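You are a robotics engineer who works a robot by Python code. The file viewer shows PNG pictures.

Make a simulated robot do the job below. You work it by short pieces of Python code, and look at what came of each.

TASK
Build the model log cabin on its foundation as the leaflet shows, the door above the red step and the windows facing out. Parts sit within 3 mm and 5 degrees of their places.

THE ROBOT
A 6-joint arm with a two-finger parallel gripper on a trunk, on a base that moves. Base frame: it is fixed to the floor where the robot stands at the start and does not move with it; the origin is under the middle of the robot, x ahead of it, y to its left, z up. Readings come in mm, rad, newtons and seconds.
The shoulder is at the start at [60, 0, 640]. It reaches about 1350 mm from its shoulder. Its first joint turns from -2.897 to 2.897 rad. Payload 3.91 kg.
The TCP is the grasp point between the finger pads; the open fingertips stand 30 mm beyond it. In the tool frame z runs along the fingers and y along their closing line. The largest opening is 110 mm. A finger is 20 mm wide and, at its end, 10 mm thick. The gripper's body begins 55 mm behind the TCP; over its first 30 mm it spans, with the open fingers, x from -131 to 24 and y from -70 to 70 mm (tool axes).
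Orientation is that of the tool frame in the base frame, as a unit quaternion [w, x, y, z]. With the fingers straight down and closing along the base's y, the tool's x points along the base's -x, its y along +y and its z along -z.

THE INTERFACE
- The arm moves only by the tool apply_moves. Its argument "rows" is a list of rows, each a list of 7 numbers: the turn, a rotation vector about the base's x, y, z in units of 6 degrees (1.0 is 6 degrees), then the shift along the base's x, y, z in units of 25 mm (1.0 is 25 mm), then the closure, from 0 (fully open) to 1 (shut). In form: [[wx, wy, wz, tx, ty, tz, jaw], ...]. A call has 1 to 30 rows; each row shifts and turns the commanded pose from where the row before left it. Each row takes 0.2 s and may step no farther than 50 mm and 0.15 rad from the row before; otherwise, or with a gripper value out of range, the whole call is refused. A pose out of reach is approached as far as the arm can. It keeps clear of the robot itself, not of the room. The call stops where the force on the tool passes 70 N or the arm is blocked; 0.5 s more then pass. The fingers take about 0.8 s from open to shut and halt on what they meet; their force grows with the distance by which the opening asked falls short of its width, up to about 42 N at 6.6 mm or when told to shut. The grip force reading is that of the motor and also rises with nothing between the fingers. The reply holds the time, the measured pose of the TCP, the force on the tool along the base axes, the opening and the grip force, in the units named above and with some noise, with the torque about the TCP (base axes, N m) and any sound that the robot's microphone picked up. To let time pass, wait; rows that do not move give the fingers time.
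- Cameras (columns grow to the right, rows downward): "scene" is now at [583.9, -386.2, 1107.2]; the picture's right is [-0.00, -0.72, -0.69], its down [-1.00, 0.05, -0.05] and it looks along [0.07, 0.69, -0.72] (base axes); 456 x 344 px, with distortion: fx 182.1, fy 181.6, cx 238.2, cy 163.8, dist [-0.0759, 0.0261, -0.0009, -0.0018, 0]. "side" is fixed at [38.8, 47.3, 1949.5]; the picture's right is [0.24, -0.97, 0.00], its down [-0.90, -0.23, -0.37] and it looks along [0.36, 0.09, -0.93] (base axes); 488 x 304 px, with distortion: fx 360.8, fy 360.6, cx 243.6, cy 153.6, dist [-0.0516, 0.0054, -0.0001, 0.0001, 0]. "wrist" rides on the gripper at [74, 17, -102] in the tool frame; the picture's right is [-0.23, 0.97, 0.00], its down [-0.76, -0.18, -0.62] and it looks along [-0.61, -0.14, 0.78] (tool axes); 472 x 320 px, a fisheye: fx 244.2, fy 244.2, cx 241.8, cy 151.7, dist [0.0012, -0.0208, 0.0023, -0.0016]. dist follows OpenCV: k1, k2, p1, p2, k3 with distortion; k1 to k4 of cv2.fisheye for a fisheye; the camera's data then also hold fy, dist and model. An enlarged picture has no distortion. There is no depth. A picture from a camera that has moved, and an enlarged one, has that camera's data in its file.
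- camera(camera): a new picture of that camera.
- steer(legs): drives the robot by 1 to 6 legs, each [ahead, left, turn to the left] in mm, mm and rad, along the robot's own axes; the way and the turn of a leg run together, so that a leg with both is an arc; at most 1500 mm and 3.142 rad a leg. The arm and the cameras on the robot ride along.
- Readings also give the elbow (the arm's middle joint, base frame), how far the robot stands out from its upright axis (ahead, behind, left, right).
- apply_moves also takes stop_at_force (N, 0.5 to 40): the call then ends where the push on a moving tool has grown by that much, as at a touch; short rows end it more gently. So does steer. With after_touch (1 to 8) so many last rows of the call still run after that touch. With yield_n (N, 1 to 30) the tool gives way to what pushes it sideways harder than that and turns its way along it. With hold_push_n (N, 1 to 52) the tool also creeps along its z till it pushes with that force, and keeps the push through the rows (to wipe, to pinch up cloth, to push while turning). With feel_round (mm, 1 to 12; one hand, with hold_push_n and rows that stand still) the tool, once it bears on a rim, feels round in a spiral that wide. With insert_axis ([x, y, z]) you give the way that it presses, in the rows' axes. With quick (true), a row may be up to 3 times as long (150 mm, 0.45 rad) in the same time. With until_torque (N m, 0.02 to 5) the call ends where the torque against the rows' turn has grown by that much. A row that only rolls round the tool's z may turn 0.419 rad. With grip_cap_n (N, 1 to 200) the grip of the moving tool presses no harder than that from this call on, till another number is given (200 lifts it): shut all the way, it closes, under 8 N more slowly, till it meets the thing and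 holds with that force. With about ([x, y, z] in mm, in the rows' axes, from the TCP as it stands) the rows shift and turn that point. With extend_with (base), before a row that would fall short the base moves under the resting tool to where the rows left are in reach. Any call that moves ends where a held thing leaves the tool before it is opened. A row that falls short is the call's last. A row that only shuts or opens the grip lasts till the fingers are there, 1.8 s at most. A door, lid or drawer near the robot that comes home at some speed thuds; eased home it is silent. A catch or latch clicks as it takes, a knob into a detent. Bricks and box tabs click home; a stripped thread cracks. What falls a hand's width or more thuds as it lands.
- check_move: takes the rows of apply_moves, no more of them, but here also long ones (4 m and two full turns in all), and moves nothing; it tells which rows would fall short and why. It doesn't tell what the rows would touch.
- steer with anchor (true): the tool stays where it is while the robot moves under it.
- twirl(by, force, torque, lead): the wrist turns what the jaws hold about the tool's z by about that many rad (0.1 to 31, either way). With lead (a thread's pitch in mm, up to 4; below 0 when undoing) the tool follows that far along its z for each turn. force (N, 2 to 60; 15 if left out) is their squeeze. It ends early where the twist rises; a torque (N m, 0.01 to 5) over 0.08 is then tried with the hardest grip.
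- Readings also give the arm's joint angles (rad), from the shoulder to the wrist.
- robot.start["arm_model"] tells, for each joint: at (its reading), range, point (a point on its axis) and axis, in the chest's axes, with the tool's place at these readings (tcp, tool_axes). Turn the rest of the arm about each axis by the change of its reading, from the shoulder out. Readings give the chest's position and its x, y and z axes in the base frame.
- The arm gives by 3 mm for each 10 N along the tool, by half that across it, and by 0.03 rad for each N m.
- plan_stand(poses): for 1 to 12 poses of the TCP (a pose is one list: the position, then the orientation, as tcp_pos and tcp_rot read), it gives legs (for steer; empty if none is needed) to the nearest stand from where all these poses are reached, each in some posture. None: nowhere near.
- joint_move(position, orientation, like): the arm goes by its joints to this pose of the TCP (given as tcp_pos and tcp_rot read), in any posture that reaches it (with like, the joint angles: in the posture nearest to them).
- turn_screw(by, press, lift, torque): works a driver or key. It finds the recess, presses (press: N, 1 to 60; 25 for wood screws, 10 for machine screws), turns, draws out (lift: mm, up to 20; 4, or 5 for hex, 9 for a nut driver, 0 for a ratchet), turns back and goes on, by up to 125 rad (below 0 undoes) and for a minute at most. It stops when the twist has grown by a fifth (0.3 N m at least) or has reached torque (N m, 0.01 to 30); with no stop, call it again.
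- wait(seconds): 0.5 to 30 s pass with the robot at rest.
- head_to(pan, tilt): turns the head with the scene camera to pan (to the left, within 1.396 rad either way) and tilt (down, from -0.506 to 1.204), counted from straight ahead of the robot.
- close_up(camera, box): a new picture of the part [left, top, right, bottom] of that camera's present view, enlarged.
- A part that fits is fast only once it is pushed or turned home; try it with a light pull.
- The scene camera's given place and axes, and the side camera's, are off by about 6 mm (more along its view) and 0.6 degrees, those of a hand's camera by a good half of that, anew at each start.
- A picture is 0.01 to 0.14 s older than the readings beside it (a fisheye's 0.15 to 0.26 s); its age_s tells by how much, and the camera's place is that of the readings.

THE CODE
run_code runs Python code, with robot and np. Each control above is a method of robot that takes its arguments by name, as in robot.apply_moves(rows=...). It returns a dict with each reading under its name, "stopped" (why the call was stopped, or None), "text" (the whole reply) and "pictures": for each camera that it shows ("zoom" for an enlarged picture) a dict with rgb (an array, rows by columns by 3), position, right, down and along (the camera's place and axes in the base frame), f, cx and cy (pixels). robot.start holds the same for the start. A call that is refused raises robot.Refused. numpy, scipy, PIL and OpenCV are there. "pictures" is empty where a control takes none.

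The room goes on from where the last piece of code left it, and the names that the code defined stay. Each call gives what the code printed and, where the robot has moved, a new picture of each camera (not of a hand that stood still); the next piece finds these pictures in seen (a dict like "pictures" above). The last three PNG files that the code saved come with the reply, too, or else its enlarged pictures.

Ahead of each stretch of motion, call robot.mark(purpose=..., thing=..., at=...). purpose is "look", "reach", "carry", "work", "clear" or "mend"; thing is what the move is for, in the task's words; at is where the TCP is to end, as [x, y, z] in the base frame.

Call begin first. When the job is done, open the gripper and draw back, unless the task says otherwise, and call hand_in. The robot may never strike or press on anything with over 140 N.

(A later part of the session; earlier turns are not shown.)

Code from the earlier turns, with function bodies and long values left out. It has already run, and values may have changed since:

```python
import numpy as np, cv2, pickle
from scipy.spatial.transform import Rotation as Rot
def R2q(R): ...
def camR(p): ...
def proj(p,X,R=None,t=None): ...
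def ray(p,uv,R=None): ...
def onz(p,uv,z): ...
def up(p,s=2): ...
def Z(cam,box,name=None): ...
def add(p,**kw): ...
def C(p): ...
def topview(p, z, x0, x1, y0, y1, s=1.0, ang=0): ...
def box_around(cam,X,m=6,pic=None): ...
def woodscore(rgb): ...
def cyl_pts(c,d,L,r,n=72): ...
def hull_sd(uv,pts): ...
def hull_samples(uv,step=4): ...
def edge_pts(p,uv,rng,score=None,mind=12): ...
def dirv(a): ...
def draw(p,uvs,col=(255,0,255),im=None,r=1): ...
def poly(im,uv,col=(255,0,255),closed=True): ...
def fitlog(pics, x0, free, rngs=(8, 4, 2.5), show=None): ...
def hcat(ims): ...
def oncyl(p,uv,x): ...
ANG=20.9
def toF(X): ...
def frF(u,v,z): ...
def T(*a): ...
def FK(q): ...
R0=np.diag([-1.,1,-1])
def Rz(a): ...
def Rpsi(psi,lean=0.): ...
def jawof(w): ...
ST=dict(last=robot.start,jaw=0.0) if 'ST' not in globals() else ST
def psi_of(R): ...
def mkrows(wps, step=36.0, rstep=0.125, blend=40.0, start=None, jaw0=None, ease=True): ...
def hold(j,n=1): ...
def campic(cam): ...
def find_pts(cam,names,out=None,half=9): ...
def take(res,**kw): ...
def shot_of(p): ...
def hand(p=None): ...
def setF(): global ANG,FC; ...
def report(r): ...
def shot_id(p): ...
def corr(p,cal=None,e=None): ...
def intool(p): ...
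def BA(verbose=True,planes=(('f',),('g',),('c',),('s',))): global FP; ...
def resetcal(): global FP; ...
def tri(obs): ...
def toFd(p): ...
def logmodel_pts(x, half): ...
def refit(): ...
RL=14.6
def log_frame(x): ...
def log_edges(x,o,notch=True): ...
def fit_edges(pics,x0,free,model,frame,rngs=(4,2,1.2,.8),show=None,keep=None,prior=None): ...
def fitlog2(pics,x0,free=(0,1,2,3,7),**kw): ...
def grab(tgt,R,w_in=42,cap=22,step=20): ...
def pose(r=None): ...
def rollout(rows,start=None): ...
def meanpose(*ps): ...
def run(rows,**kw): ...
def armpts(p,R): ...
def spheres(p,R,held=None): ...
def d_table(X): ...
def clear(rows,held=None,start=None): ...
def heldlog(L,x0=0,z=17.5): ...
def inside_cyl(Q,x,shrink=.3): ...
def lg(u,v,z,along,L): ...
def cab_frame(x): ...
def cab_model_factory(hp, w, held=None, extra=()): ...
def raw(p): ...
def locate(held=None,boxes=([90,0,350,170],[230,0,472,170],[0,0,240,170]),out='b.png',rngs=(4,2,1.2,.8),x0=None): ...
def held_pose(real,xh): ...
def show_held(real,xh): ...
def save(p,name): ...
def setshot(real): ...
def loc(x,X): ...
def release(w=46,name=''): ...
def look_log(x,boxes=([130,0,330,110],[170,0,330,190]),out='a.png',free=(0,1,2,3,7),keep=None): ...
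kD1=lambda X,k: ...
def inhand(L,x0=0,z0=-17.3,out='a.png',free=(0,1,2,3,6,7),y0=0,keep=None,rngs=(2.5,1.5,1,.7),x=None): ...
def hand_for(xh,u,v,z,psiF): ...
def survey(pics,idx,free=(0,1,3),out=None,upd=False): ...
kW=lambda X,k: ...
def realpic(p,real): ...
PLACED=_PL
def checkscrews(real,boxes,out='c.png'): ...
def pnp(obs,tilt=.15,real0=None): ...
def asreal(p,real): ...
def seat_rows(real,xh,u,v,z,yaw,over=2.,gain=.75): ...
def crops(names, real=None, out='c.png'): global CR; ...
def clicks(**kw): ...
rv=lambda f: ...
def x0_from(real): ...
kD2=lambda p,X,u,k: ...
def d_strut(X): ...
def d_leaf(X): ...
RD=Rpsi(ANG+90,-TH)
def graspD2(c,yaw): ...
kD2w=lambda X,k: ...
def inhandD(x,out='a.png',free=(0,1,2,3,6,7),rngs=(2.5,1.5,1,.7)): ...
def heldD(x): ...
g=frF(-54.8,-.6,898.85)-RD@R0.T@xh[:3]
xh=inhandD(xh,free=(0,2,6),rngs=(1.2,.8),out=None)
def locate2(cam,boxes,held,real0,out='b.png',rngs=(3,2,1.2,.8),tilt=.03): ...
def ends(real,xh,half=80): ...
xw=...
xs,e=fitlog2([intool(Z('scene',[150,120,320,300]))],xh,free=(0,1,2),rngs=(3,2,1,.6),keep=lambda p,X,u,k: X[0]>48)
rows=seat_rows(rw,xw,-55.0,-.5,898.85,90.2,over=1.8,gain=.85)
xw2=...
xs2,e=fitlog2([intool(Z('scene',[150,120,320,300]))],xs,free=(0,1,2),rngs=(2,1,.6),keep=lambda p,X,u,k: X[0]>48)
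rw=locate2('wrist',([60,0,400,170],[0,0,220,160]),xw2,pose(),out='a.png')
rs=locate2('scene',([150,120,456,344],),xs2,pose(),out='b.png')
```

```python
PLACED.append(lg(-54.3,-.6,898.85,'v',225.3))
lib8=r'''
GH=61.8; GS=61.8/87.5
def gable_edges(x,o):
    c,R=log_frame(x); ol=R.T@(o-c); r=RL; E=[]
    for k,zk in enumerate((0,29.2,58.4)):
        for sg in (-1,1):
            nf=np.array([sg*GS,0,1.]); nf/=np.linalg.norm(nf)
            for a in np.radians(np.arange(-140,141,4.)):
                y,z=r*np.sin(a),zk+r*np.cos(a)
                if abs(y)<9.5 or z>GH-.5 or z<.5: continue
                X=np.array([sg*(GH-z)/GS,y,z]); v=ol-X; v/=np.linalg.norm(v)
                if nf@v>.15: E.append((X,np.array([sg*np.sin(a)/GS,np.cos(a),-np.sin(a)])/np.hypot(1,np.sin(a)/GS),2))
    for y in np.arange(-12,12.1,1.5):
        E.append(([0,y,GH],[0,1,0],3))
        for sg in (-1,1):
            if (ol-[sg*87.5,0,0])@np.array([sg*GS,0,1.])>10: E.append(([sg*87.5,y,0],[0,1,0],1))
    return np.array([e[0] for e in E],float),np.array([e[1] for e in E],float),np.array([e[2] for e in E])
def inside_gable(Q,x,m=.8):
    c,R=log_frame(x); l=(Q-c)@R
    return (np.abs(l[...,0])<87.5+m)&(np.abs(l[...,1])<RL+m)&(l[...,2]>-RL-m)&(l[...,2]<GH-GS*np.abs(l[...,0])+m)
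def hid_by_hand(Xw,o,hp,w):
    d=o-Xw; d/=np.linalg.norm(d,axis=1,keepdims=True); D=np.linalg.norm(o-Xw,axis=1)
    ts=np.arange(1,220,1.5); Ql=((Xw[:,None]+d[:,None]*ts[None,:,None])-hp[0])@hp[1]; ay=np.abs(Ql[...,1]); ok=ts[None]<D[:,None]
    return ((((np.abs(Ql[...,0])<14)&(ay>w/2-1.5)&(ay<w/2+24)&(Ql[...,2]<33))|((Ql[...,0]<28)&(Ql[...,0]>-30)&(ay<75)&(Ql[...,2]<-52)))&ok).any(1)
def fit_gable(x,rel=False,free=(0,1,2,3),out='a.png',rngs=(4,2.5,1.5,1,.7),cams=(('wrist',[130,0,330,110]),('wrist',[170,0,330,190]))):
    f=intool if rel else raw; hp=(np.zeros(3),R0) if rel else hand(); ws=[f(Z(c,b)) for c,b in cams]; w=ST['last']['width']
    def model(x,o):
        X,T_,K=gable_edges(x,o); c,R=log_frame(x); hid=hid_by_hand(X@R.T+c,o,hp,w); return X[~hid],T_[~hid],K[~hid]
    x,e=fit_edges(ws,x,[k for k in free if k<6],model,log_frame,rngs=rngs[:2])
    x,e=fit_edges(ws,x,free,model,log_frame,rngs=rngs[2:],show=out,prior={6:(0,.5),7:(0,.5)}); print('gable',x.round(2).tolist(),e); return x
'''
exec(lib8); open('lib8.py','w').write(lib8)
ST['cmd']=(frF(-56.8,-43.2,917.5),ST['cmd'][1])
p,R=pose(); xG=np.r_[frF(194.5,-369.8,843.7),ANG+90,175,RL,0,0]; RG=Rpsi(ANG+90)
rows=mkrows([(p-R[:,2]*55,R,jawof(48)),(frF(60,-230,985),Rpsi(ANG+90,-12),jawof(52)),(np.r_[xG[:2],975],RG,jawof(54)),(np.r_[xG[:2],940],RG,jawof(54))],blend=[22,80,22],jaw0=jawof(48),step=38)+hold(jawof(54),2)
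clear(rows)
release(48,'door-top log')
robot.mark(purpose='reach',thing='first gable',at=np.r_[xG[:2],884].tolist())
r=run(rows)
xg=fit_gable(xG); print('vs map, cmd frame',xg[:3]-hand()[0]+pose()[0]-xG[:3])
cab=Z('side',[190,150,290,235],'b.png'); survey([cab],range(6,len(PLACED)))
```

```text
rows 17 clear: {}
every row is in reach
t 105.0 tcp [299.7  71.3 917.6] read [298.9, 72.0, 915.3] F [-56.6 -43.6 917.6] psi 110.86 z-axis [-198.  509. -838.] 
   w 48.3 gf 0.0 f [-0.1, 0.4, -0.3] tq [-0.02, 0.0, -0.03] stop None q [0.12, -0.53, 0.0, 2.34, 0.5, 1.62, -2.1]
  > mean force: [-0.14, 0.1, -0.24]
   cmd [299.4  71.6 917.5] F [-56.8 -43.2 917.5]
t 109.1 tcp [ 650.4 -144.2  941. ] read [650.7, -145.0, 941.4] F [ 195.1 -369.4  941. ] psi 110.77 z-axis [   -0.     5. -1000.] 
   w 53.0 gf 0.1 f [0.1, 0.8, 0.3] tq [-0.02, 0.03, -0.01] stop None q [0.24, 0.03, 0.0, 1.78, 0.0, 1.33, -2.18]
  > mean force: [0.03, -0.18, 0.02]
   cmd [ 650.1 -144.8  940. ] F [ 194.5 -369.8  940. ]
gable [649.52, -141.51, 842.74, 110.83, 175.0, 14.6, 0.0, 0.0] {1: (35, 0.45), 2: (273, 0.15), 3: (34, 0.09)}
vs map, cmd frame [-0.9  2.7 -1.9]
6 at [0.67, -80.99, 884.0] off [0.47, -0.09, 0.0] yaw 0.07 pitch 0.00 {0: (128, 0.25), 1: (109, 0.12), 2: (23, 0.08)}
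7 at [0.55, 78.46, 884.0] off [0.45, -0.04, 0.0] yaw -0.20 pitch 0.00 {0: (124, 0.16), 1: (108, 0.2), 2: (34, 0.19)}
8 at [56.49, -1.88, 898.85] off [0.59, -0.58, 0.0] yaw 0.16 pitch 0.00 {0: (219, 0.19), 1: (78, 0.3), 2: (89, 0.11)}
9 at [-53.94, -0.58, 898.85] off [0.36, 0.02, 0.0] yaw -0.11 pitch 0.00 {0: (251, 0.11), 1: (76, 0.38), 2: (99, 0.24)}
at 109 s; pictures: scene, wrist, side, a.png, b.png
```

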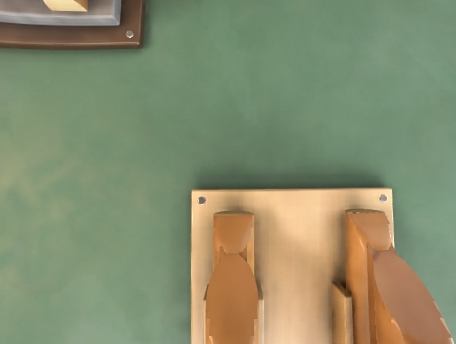

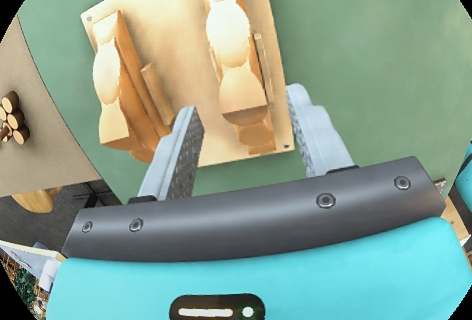

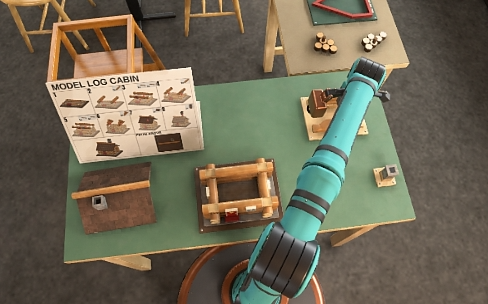

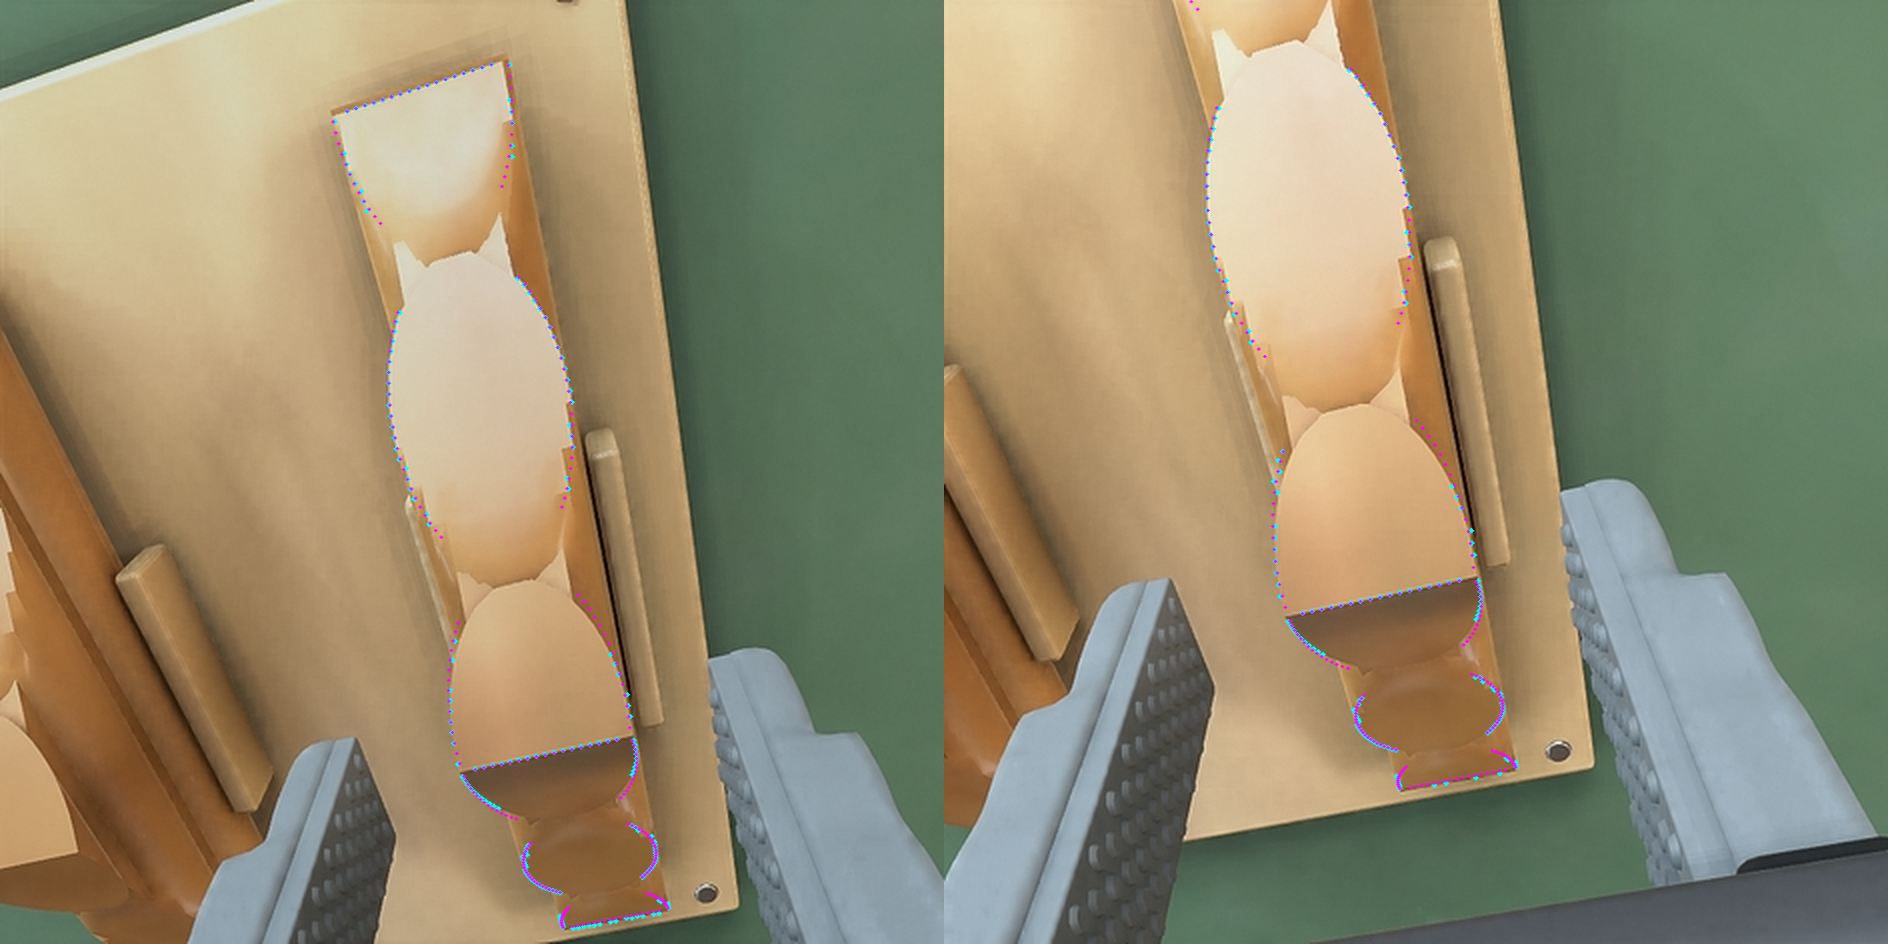

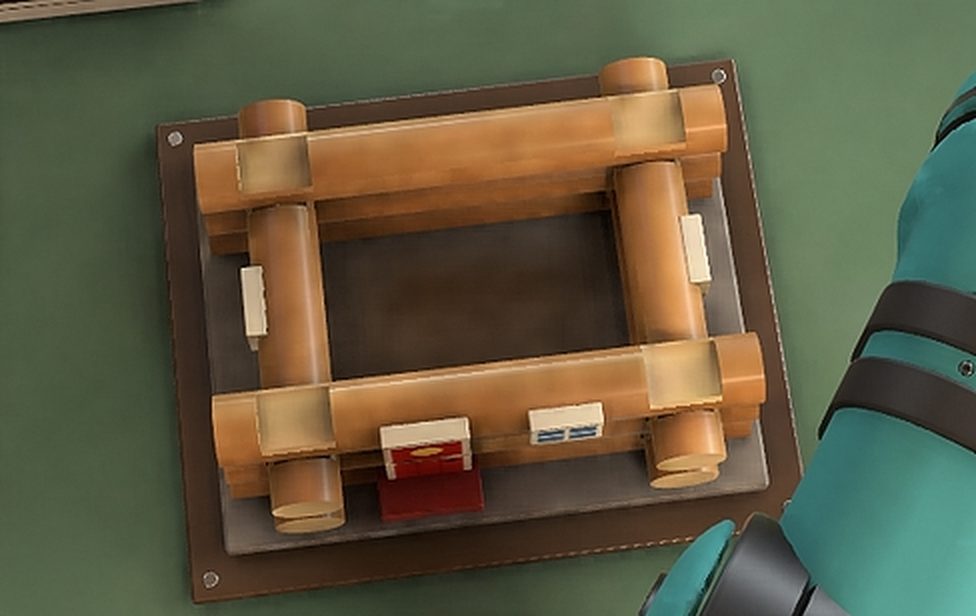

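```python
PLACED[8][:2]=(56.1,-1.8); PLACED[9][:2]=(-54.3,-.6)
c=xG[:3]+.65*(xg[:3]-hand()[0]+pose()[0]-xG[:3]); tgt=c+[0,0,41]
r=grab(tgt,Rpsi(xg[3]),w_in=44)
GC=(('wrist',[130,0,330,70]),('wrist',[170,0,330,190]))
xh=fit_gable(np.r_[0,0,-41,0,175,RL,0,0],rel=True,free=(0,1,2,3,6),cams=GC)
```

```text
t 112.2 tcp [ 648.1 -143.7  883.1] read [649.5, -144.2, 882.3] F [ 193.  -368.1  883.1] psi 110.72 z-axis [   -3.     4. -1000.] 
   w 26.6 gf 21.0 f [1.0, 1.9, 1.3] tq [0.13, 0.01, 0.03] stop None q [0.24, 0.04, 0.0, 1.87, 0.0, 1.23, -2.17]
  > mean force: [2.01, 0.65, 0.28]
   cmd [ 649.5 -143.1  883.4] F [ 194.6 -368.   883.4]
gable [-1.05, -0.82, -42.47, -0.64, 175.0, 14.6, -1.08, 0.0] {1: (17, 0.11), 2: (108, 0.13), 3: (15, 0.05)}
at 112 s; pictures: scene, wrist, side, a.png
```

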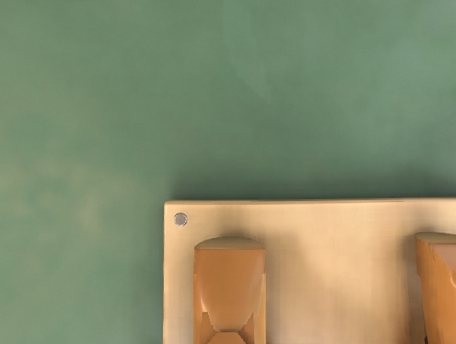

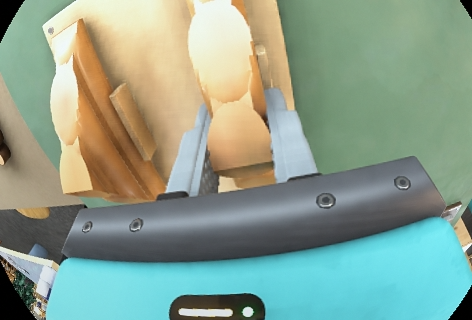

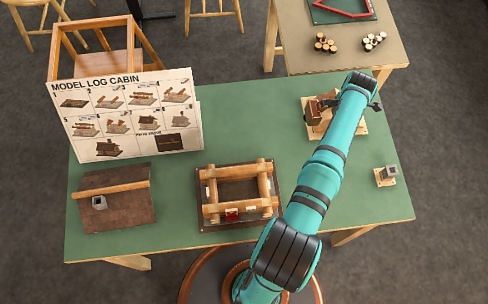

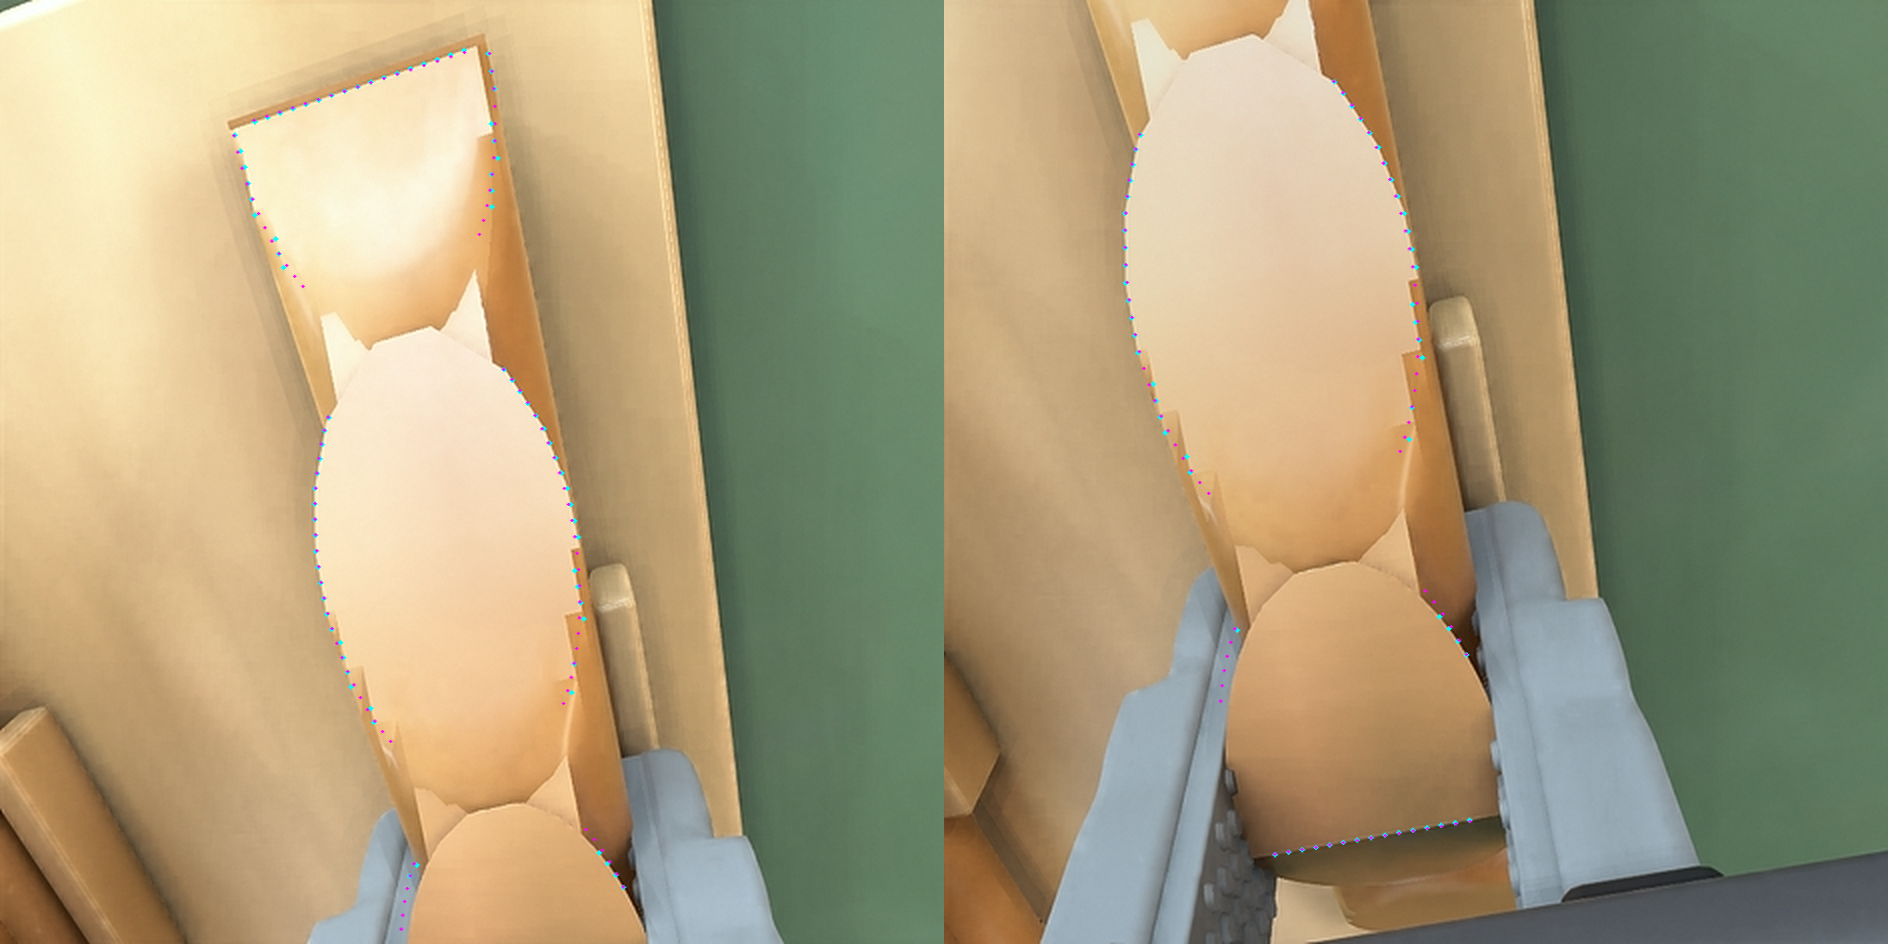

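```python
xh=np.r_[-.3,.1,-41.6,0,175,RL,0,0]
def heldG(x): return [(R0@(x[:3]+[s,0,0]),16) for s in np.linspace(-80,80,9)]
p,R=pose(); g,Rg=hand_for(xh,.5,79.4,913.7,0)
rows=mkrows([(p+[0,0,115],R,1.0),(frF(40,-60,1003),Rpsi(ANG+15),1.0),(g+[0,0,45],Rg,1.0),(g+[0,0,22],Rg,1.0)],blend=[30,80,18],step=38,rstep=.14)+hold(1.0,2)
clear(rows,heldG(xh))
robot.mark(purpose='carry',thing='first gable',at=g.tolist())
r=run(rows)
GC=(('wrist',[130,0,330,70]),('wrist',[170,0,330,190]),('scene',[150,200,320,344]))
x1=fit_gable(xh,rel=True,free=(0,1,2,3,6),cams=GC[:2],rngs=(2,1.5,1,.7))
crops(['fNR','fNL']); wA=Z('wrist',[90,0,350,170]); sA=Z('scene',[60,100,456,344]); save(hcat([wA['rgb'],sA['rgb']]),'b.png')
```

```text
rows 20 clear: {}
every row is in reach
t 116.2 tcp [311.3 205.8 976.6] read [311.5, 205.7, 975.8] F [  1.9  78.1 976.6] psi 20.83 z-axis [    3.    -1. -1000.] 
   w 26.6 gf 21.1 f [0.4, -0.2, -1.4] tq [-0.01, -0.02, 0.01] stop None q [-0.69, -0.47, 0.0, 2.14, 0.0, 1.47, 0.33]
  > mean force: [0.0, 0.2, -1.54]
   cmd [309.8 206.6 977.3] F [  0.8  79.3 977.3]
gable [-0.91, -1.08, -42.72, -0.83, 175.0, 14.6, -1.31, 0.0] {1: (13, 0.12), 2: (94, 0.13), 3: (15, 0.06)}
at 116 s; pictures: scene, wrist, side, a.png, c.png, b.png
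```

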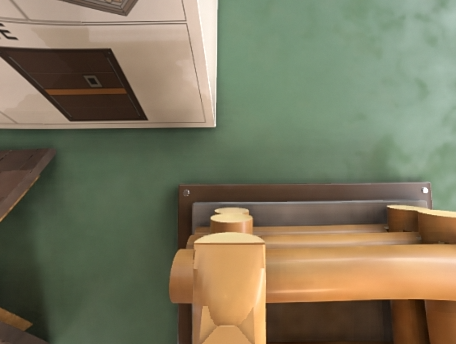

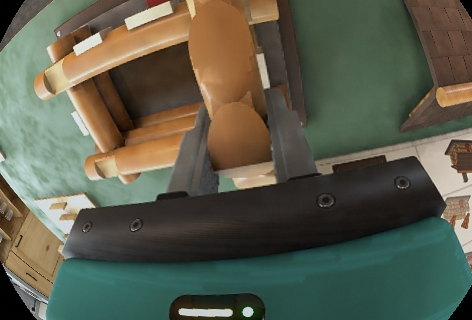

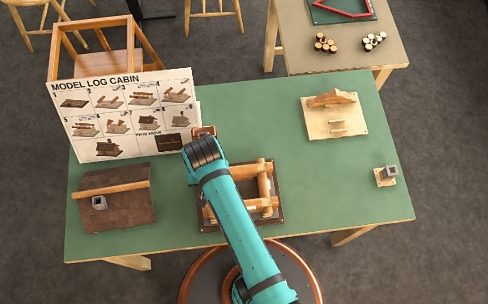

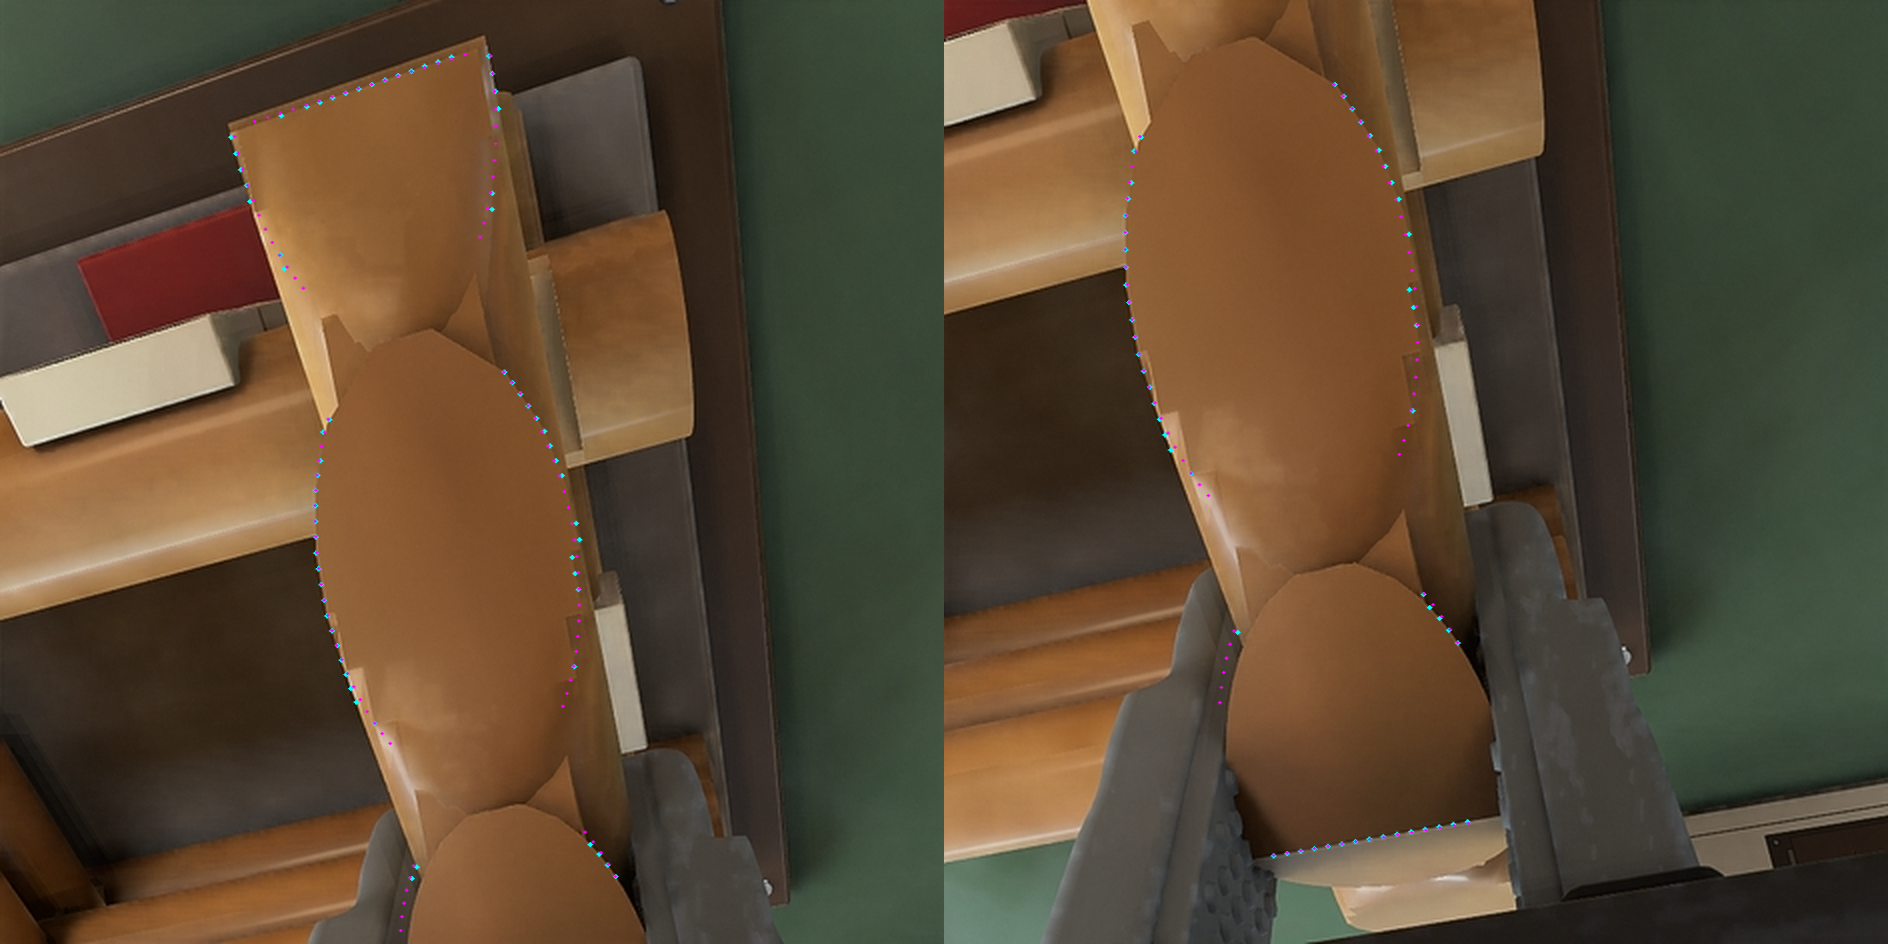

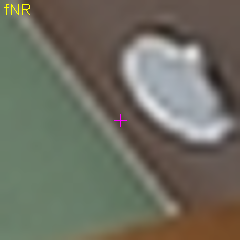

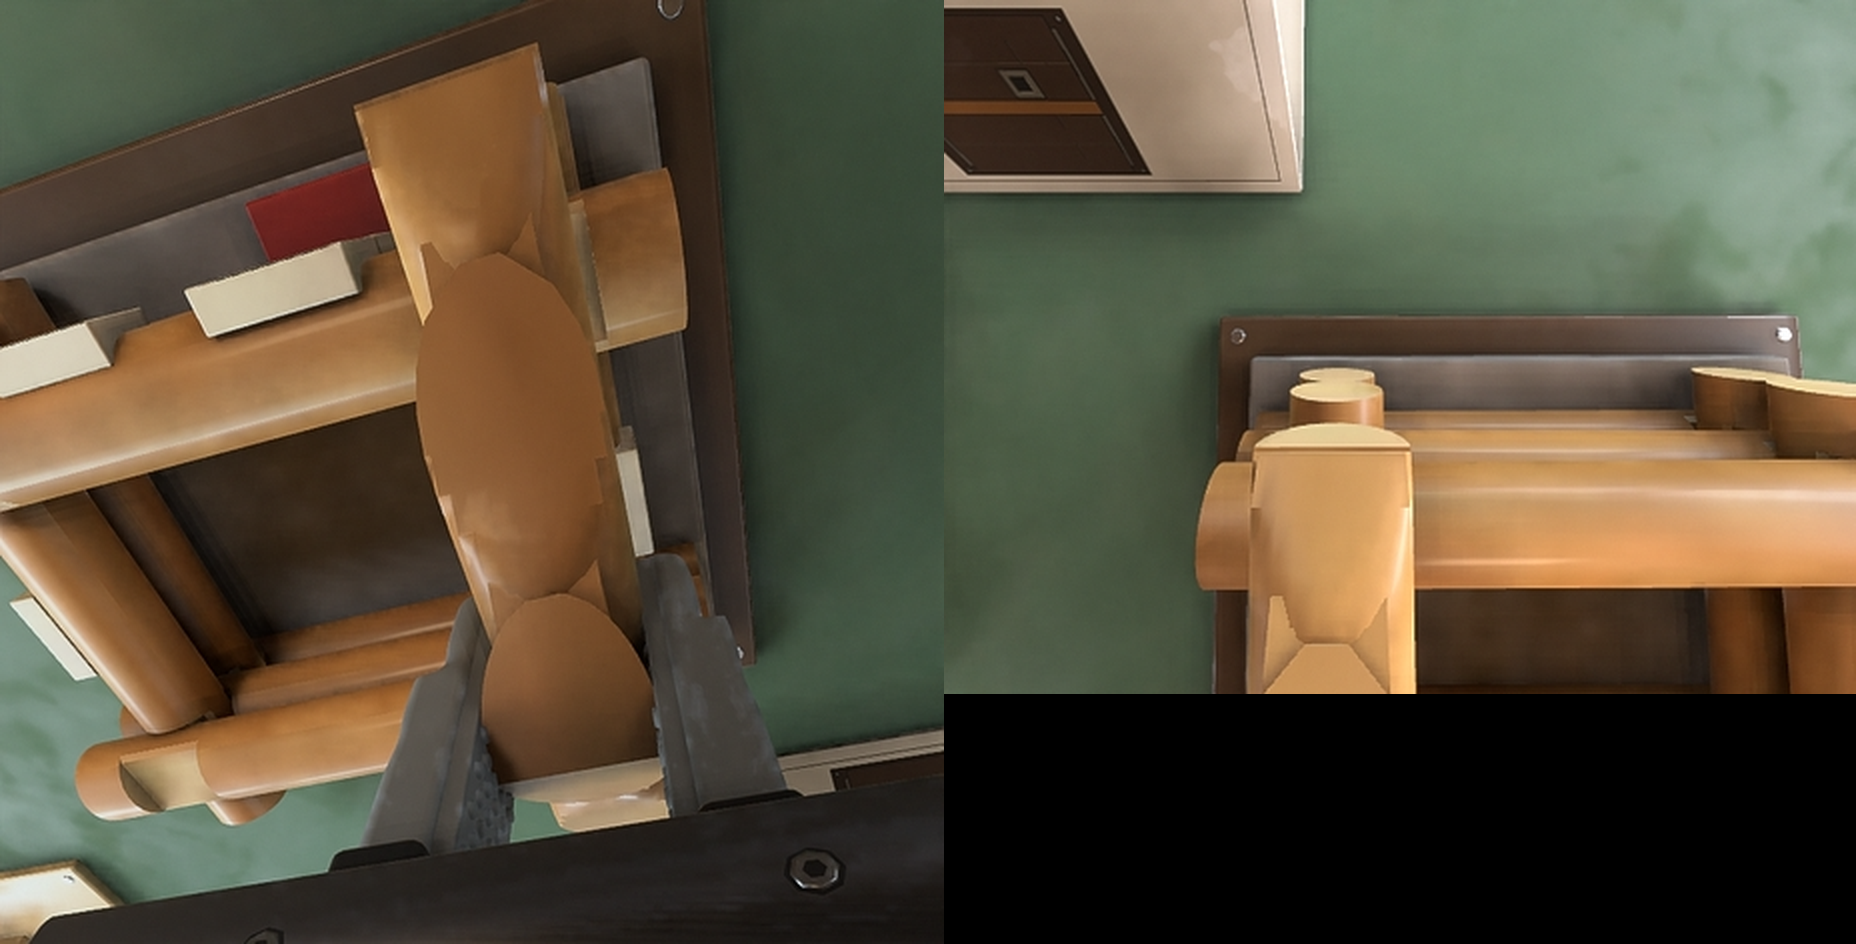

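```python
def hpt(p,uv,z): return onz(C(intool(p)),uv,z)
for z in (-41.,-42.):
    a,b=hpt(wA,(355,106),z),hpt(wA,(537,44),z); print('wrist end',z,(a+b)/2,np.linalg.norm(a-b).round(2))
for z in (-40.,-41.,-42.):
    a,b=hpt(sA,(308,446),z),hpt(sA,(466,445),z); print('scene end',z,(a+b)/2,np.linalg.norm(a-b).round(2))
hg=lambda Q: inside_gable(Q,xh,1.)
wN=Z('wrist',[230,0,400,20])
rw=pnp(clicks(fNR=(175,92))+[(wA,(670,5),'fNL'),(wA,(739,653),'fFL')])
rw2=locate2('wrist',([90,0,350,170],[0,0,240,190]),hg,rw,out='a.png',rngs=(1.5,1.2,1,.8))
rs=pnp([(sA,(294,335),'fFL'),(sA,(840,334),'fFR')])
rs2=locate2('scene',([150,170,456,344],),hg,rs,out='b.png',rngs=(1.5,1.2,1,.8))
```

```text
wrist end -41.0 [-89.   -0.1 -41. ] 29.09
wrist end -42.0 [-89.1  -0.2 -42. ] 29.3
scene end -40.0 [ 87.1   1.4 -40. ] 29.7
scene end -41.0 [ 86.8   1.5 -41. ] 30.09
scene end -42.0 [ 86.4   1.5 -42. ] 30.48
pnp hand in F [2.12, 75.37, 980.12] psi -0.23 [    1.     1. -1000.] res mm [0.19, 0.33, 0.47, -0.49, -0.46, 0.14]
wrist hand in F [1.84, 77.0, 980.01] psi 0.05 z [    3.    -2. -1000.] {0: (881, 0.14), 1: (330, 0.2), 2: (258, 0.14), 4: (27, 0.61)} 
   cmd in F [0.8, 79.3, 977.3]
pnp hand in F [1.59, 75.67, 976.9] psi 0.17 [    2.    -2. -1000.] res mm [0.01, 0.01, 0.0, -0.02]
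scene hand in F [1.17, 76.96, 974.42] psi 0.38 z [    4.   -14. -1000.] {0: (256, 0.11), 1: (267, 0.1), 2: (2, 0.49)} 
   cmd in F [0.8, 79.3, 977.3]
at 116 s; pictures: a.png, b.png
```

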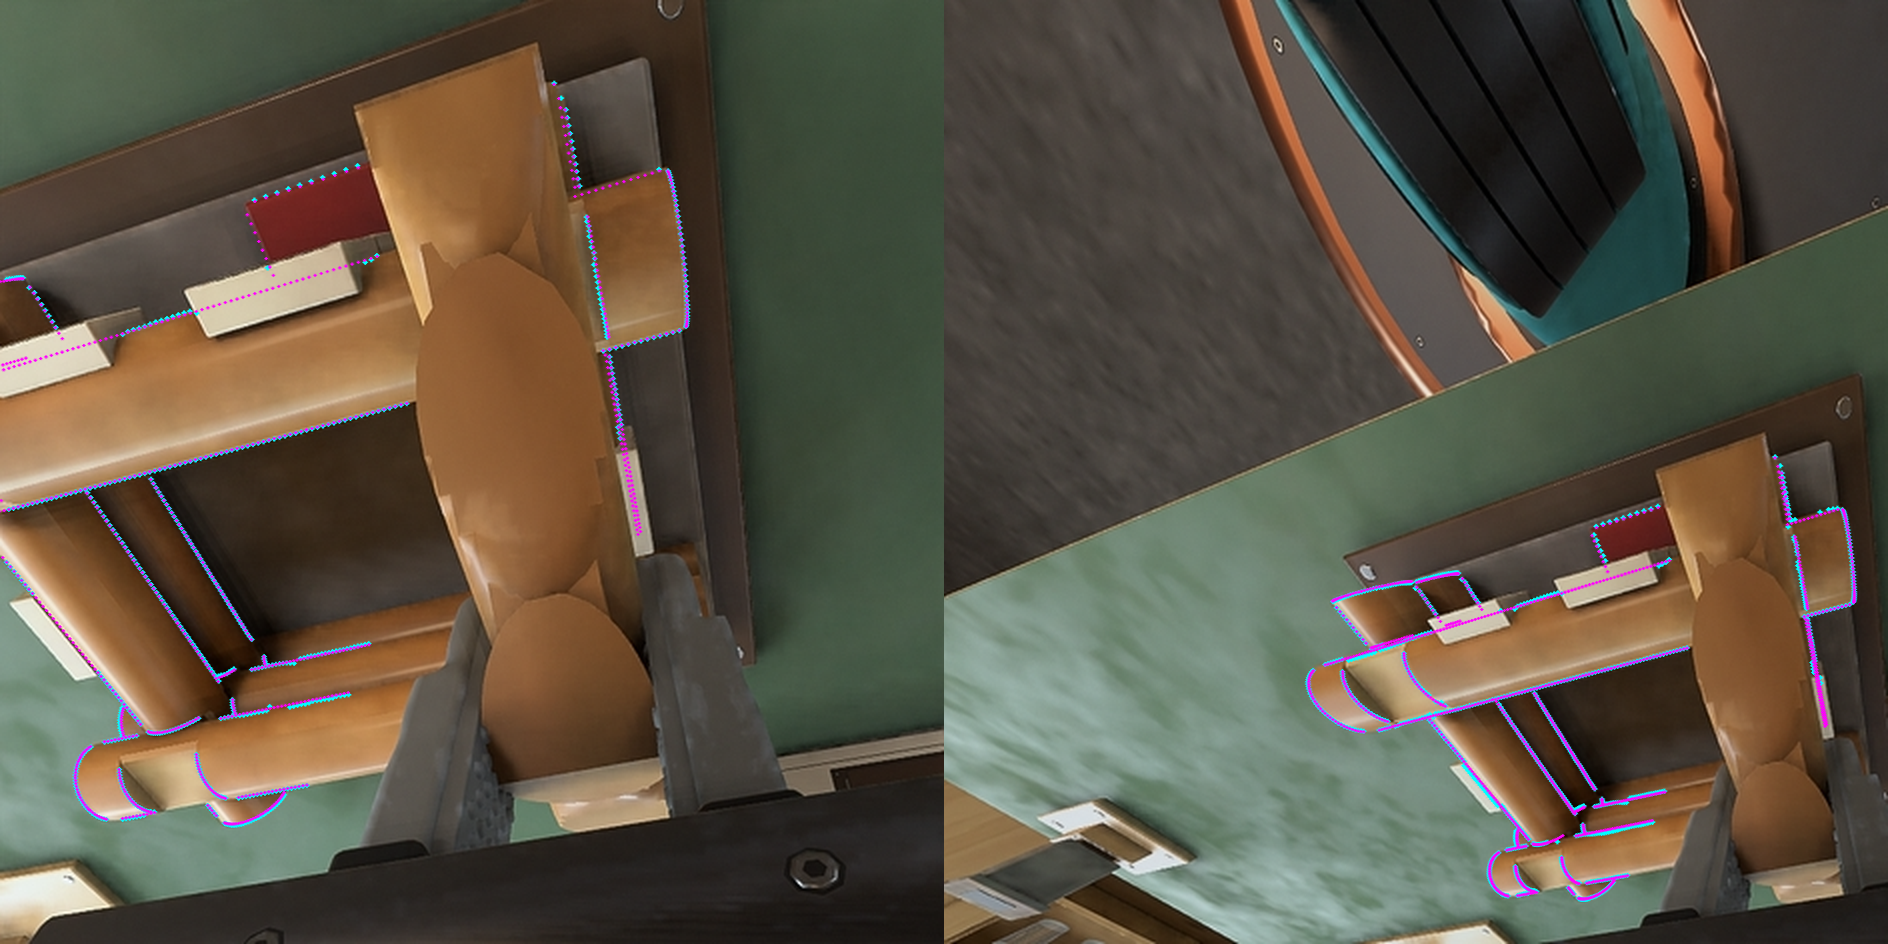

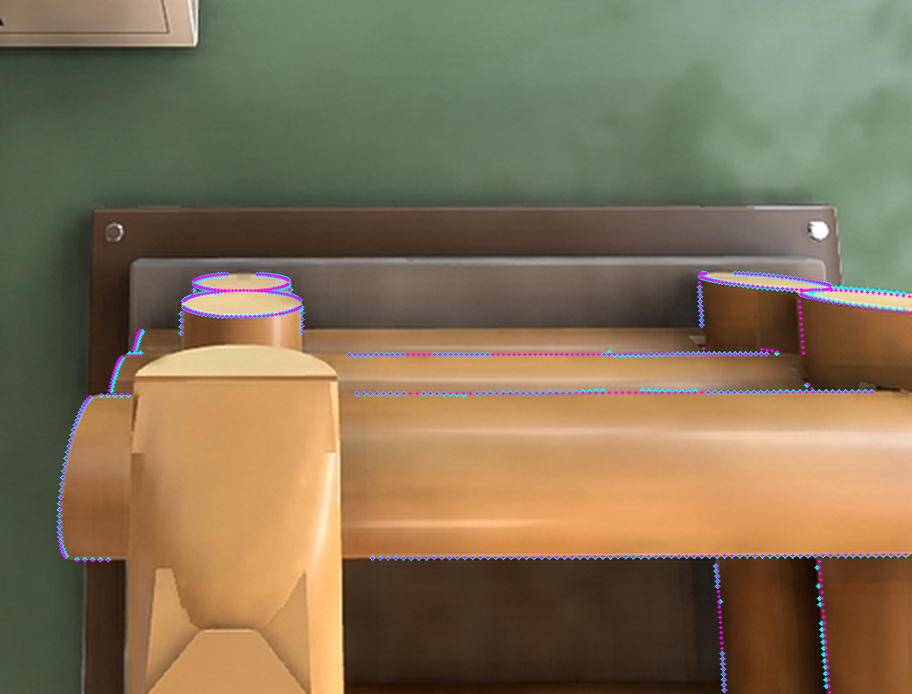

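```python
xh=np.r_[-1.2,.3,-41.6,0.2,175,RL,0,0]; show_held(rw2,xh)
rows=seat_rows(rw2,xh,.5,79.4,913.7,0,over=1.5,gain=.8)
r=run(rows+hold(1.0,2),stop_at_force=6)
rw=locate2('wrist',([90,0,350,170],[0,0,240,190]),hg,pose(),out='a.png'); show_held(rw,xh)
wA=Z('wrist',[90,0,350,170]); sA=Z('scene',[60,100,456,344]); save(hcat([wA['rgb'],sA['rgb']]),'b.png')
```

```text
held log in F [0.75, 77.22, 938.41] yaw,pitch,roll [0.25, -0.15, -0.11]
correction [-0.64, 1.59, -24.71] -0.25
t 118.0 tcp [309.7 208.7 953. ] read [309.5, 208.8, 953.6] F [  1.4  81.3 953. ] psi 20.44 z-axis [    5.     1. -1000.] 
   w 26.6 gf 21.0 f [0.9, 0.9, 2.6] tq [0.07, -0.08, 0.0] stop None q [-0.7, -0.47, 0.0, 2.18, 0.0, 1.43, 0.34]
  > mean force: [0.06, 1.33, 2.85]
   cmd [309.2 208.2 951.1] F [  0.8  81.  951.1]
wrist hand in F [1.78, 79.13, 953.37] psi -0.43 z [    7.    -8. -1000.] {0: (631, 0.12), 1: (243, 0.13), 2: (86, 0.25), 4: (25, 0.08)} 
   cmd in F [0.76, 81.02, 951.09]
held log in F [0.85, 79.1, 911.76] yaw,pitch,roll [-0.23, -0.38, -0.47]
at 118 s; pictures: scene, wrist, side, a.png, b.png
```

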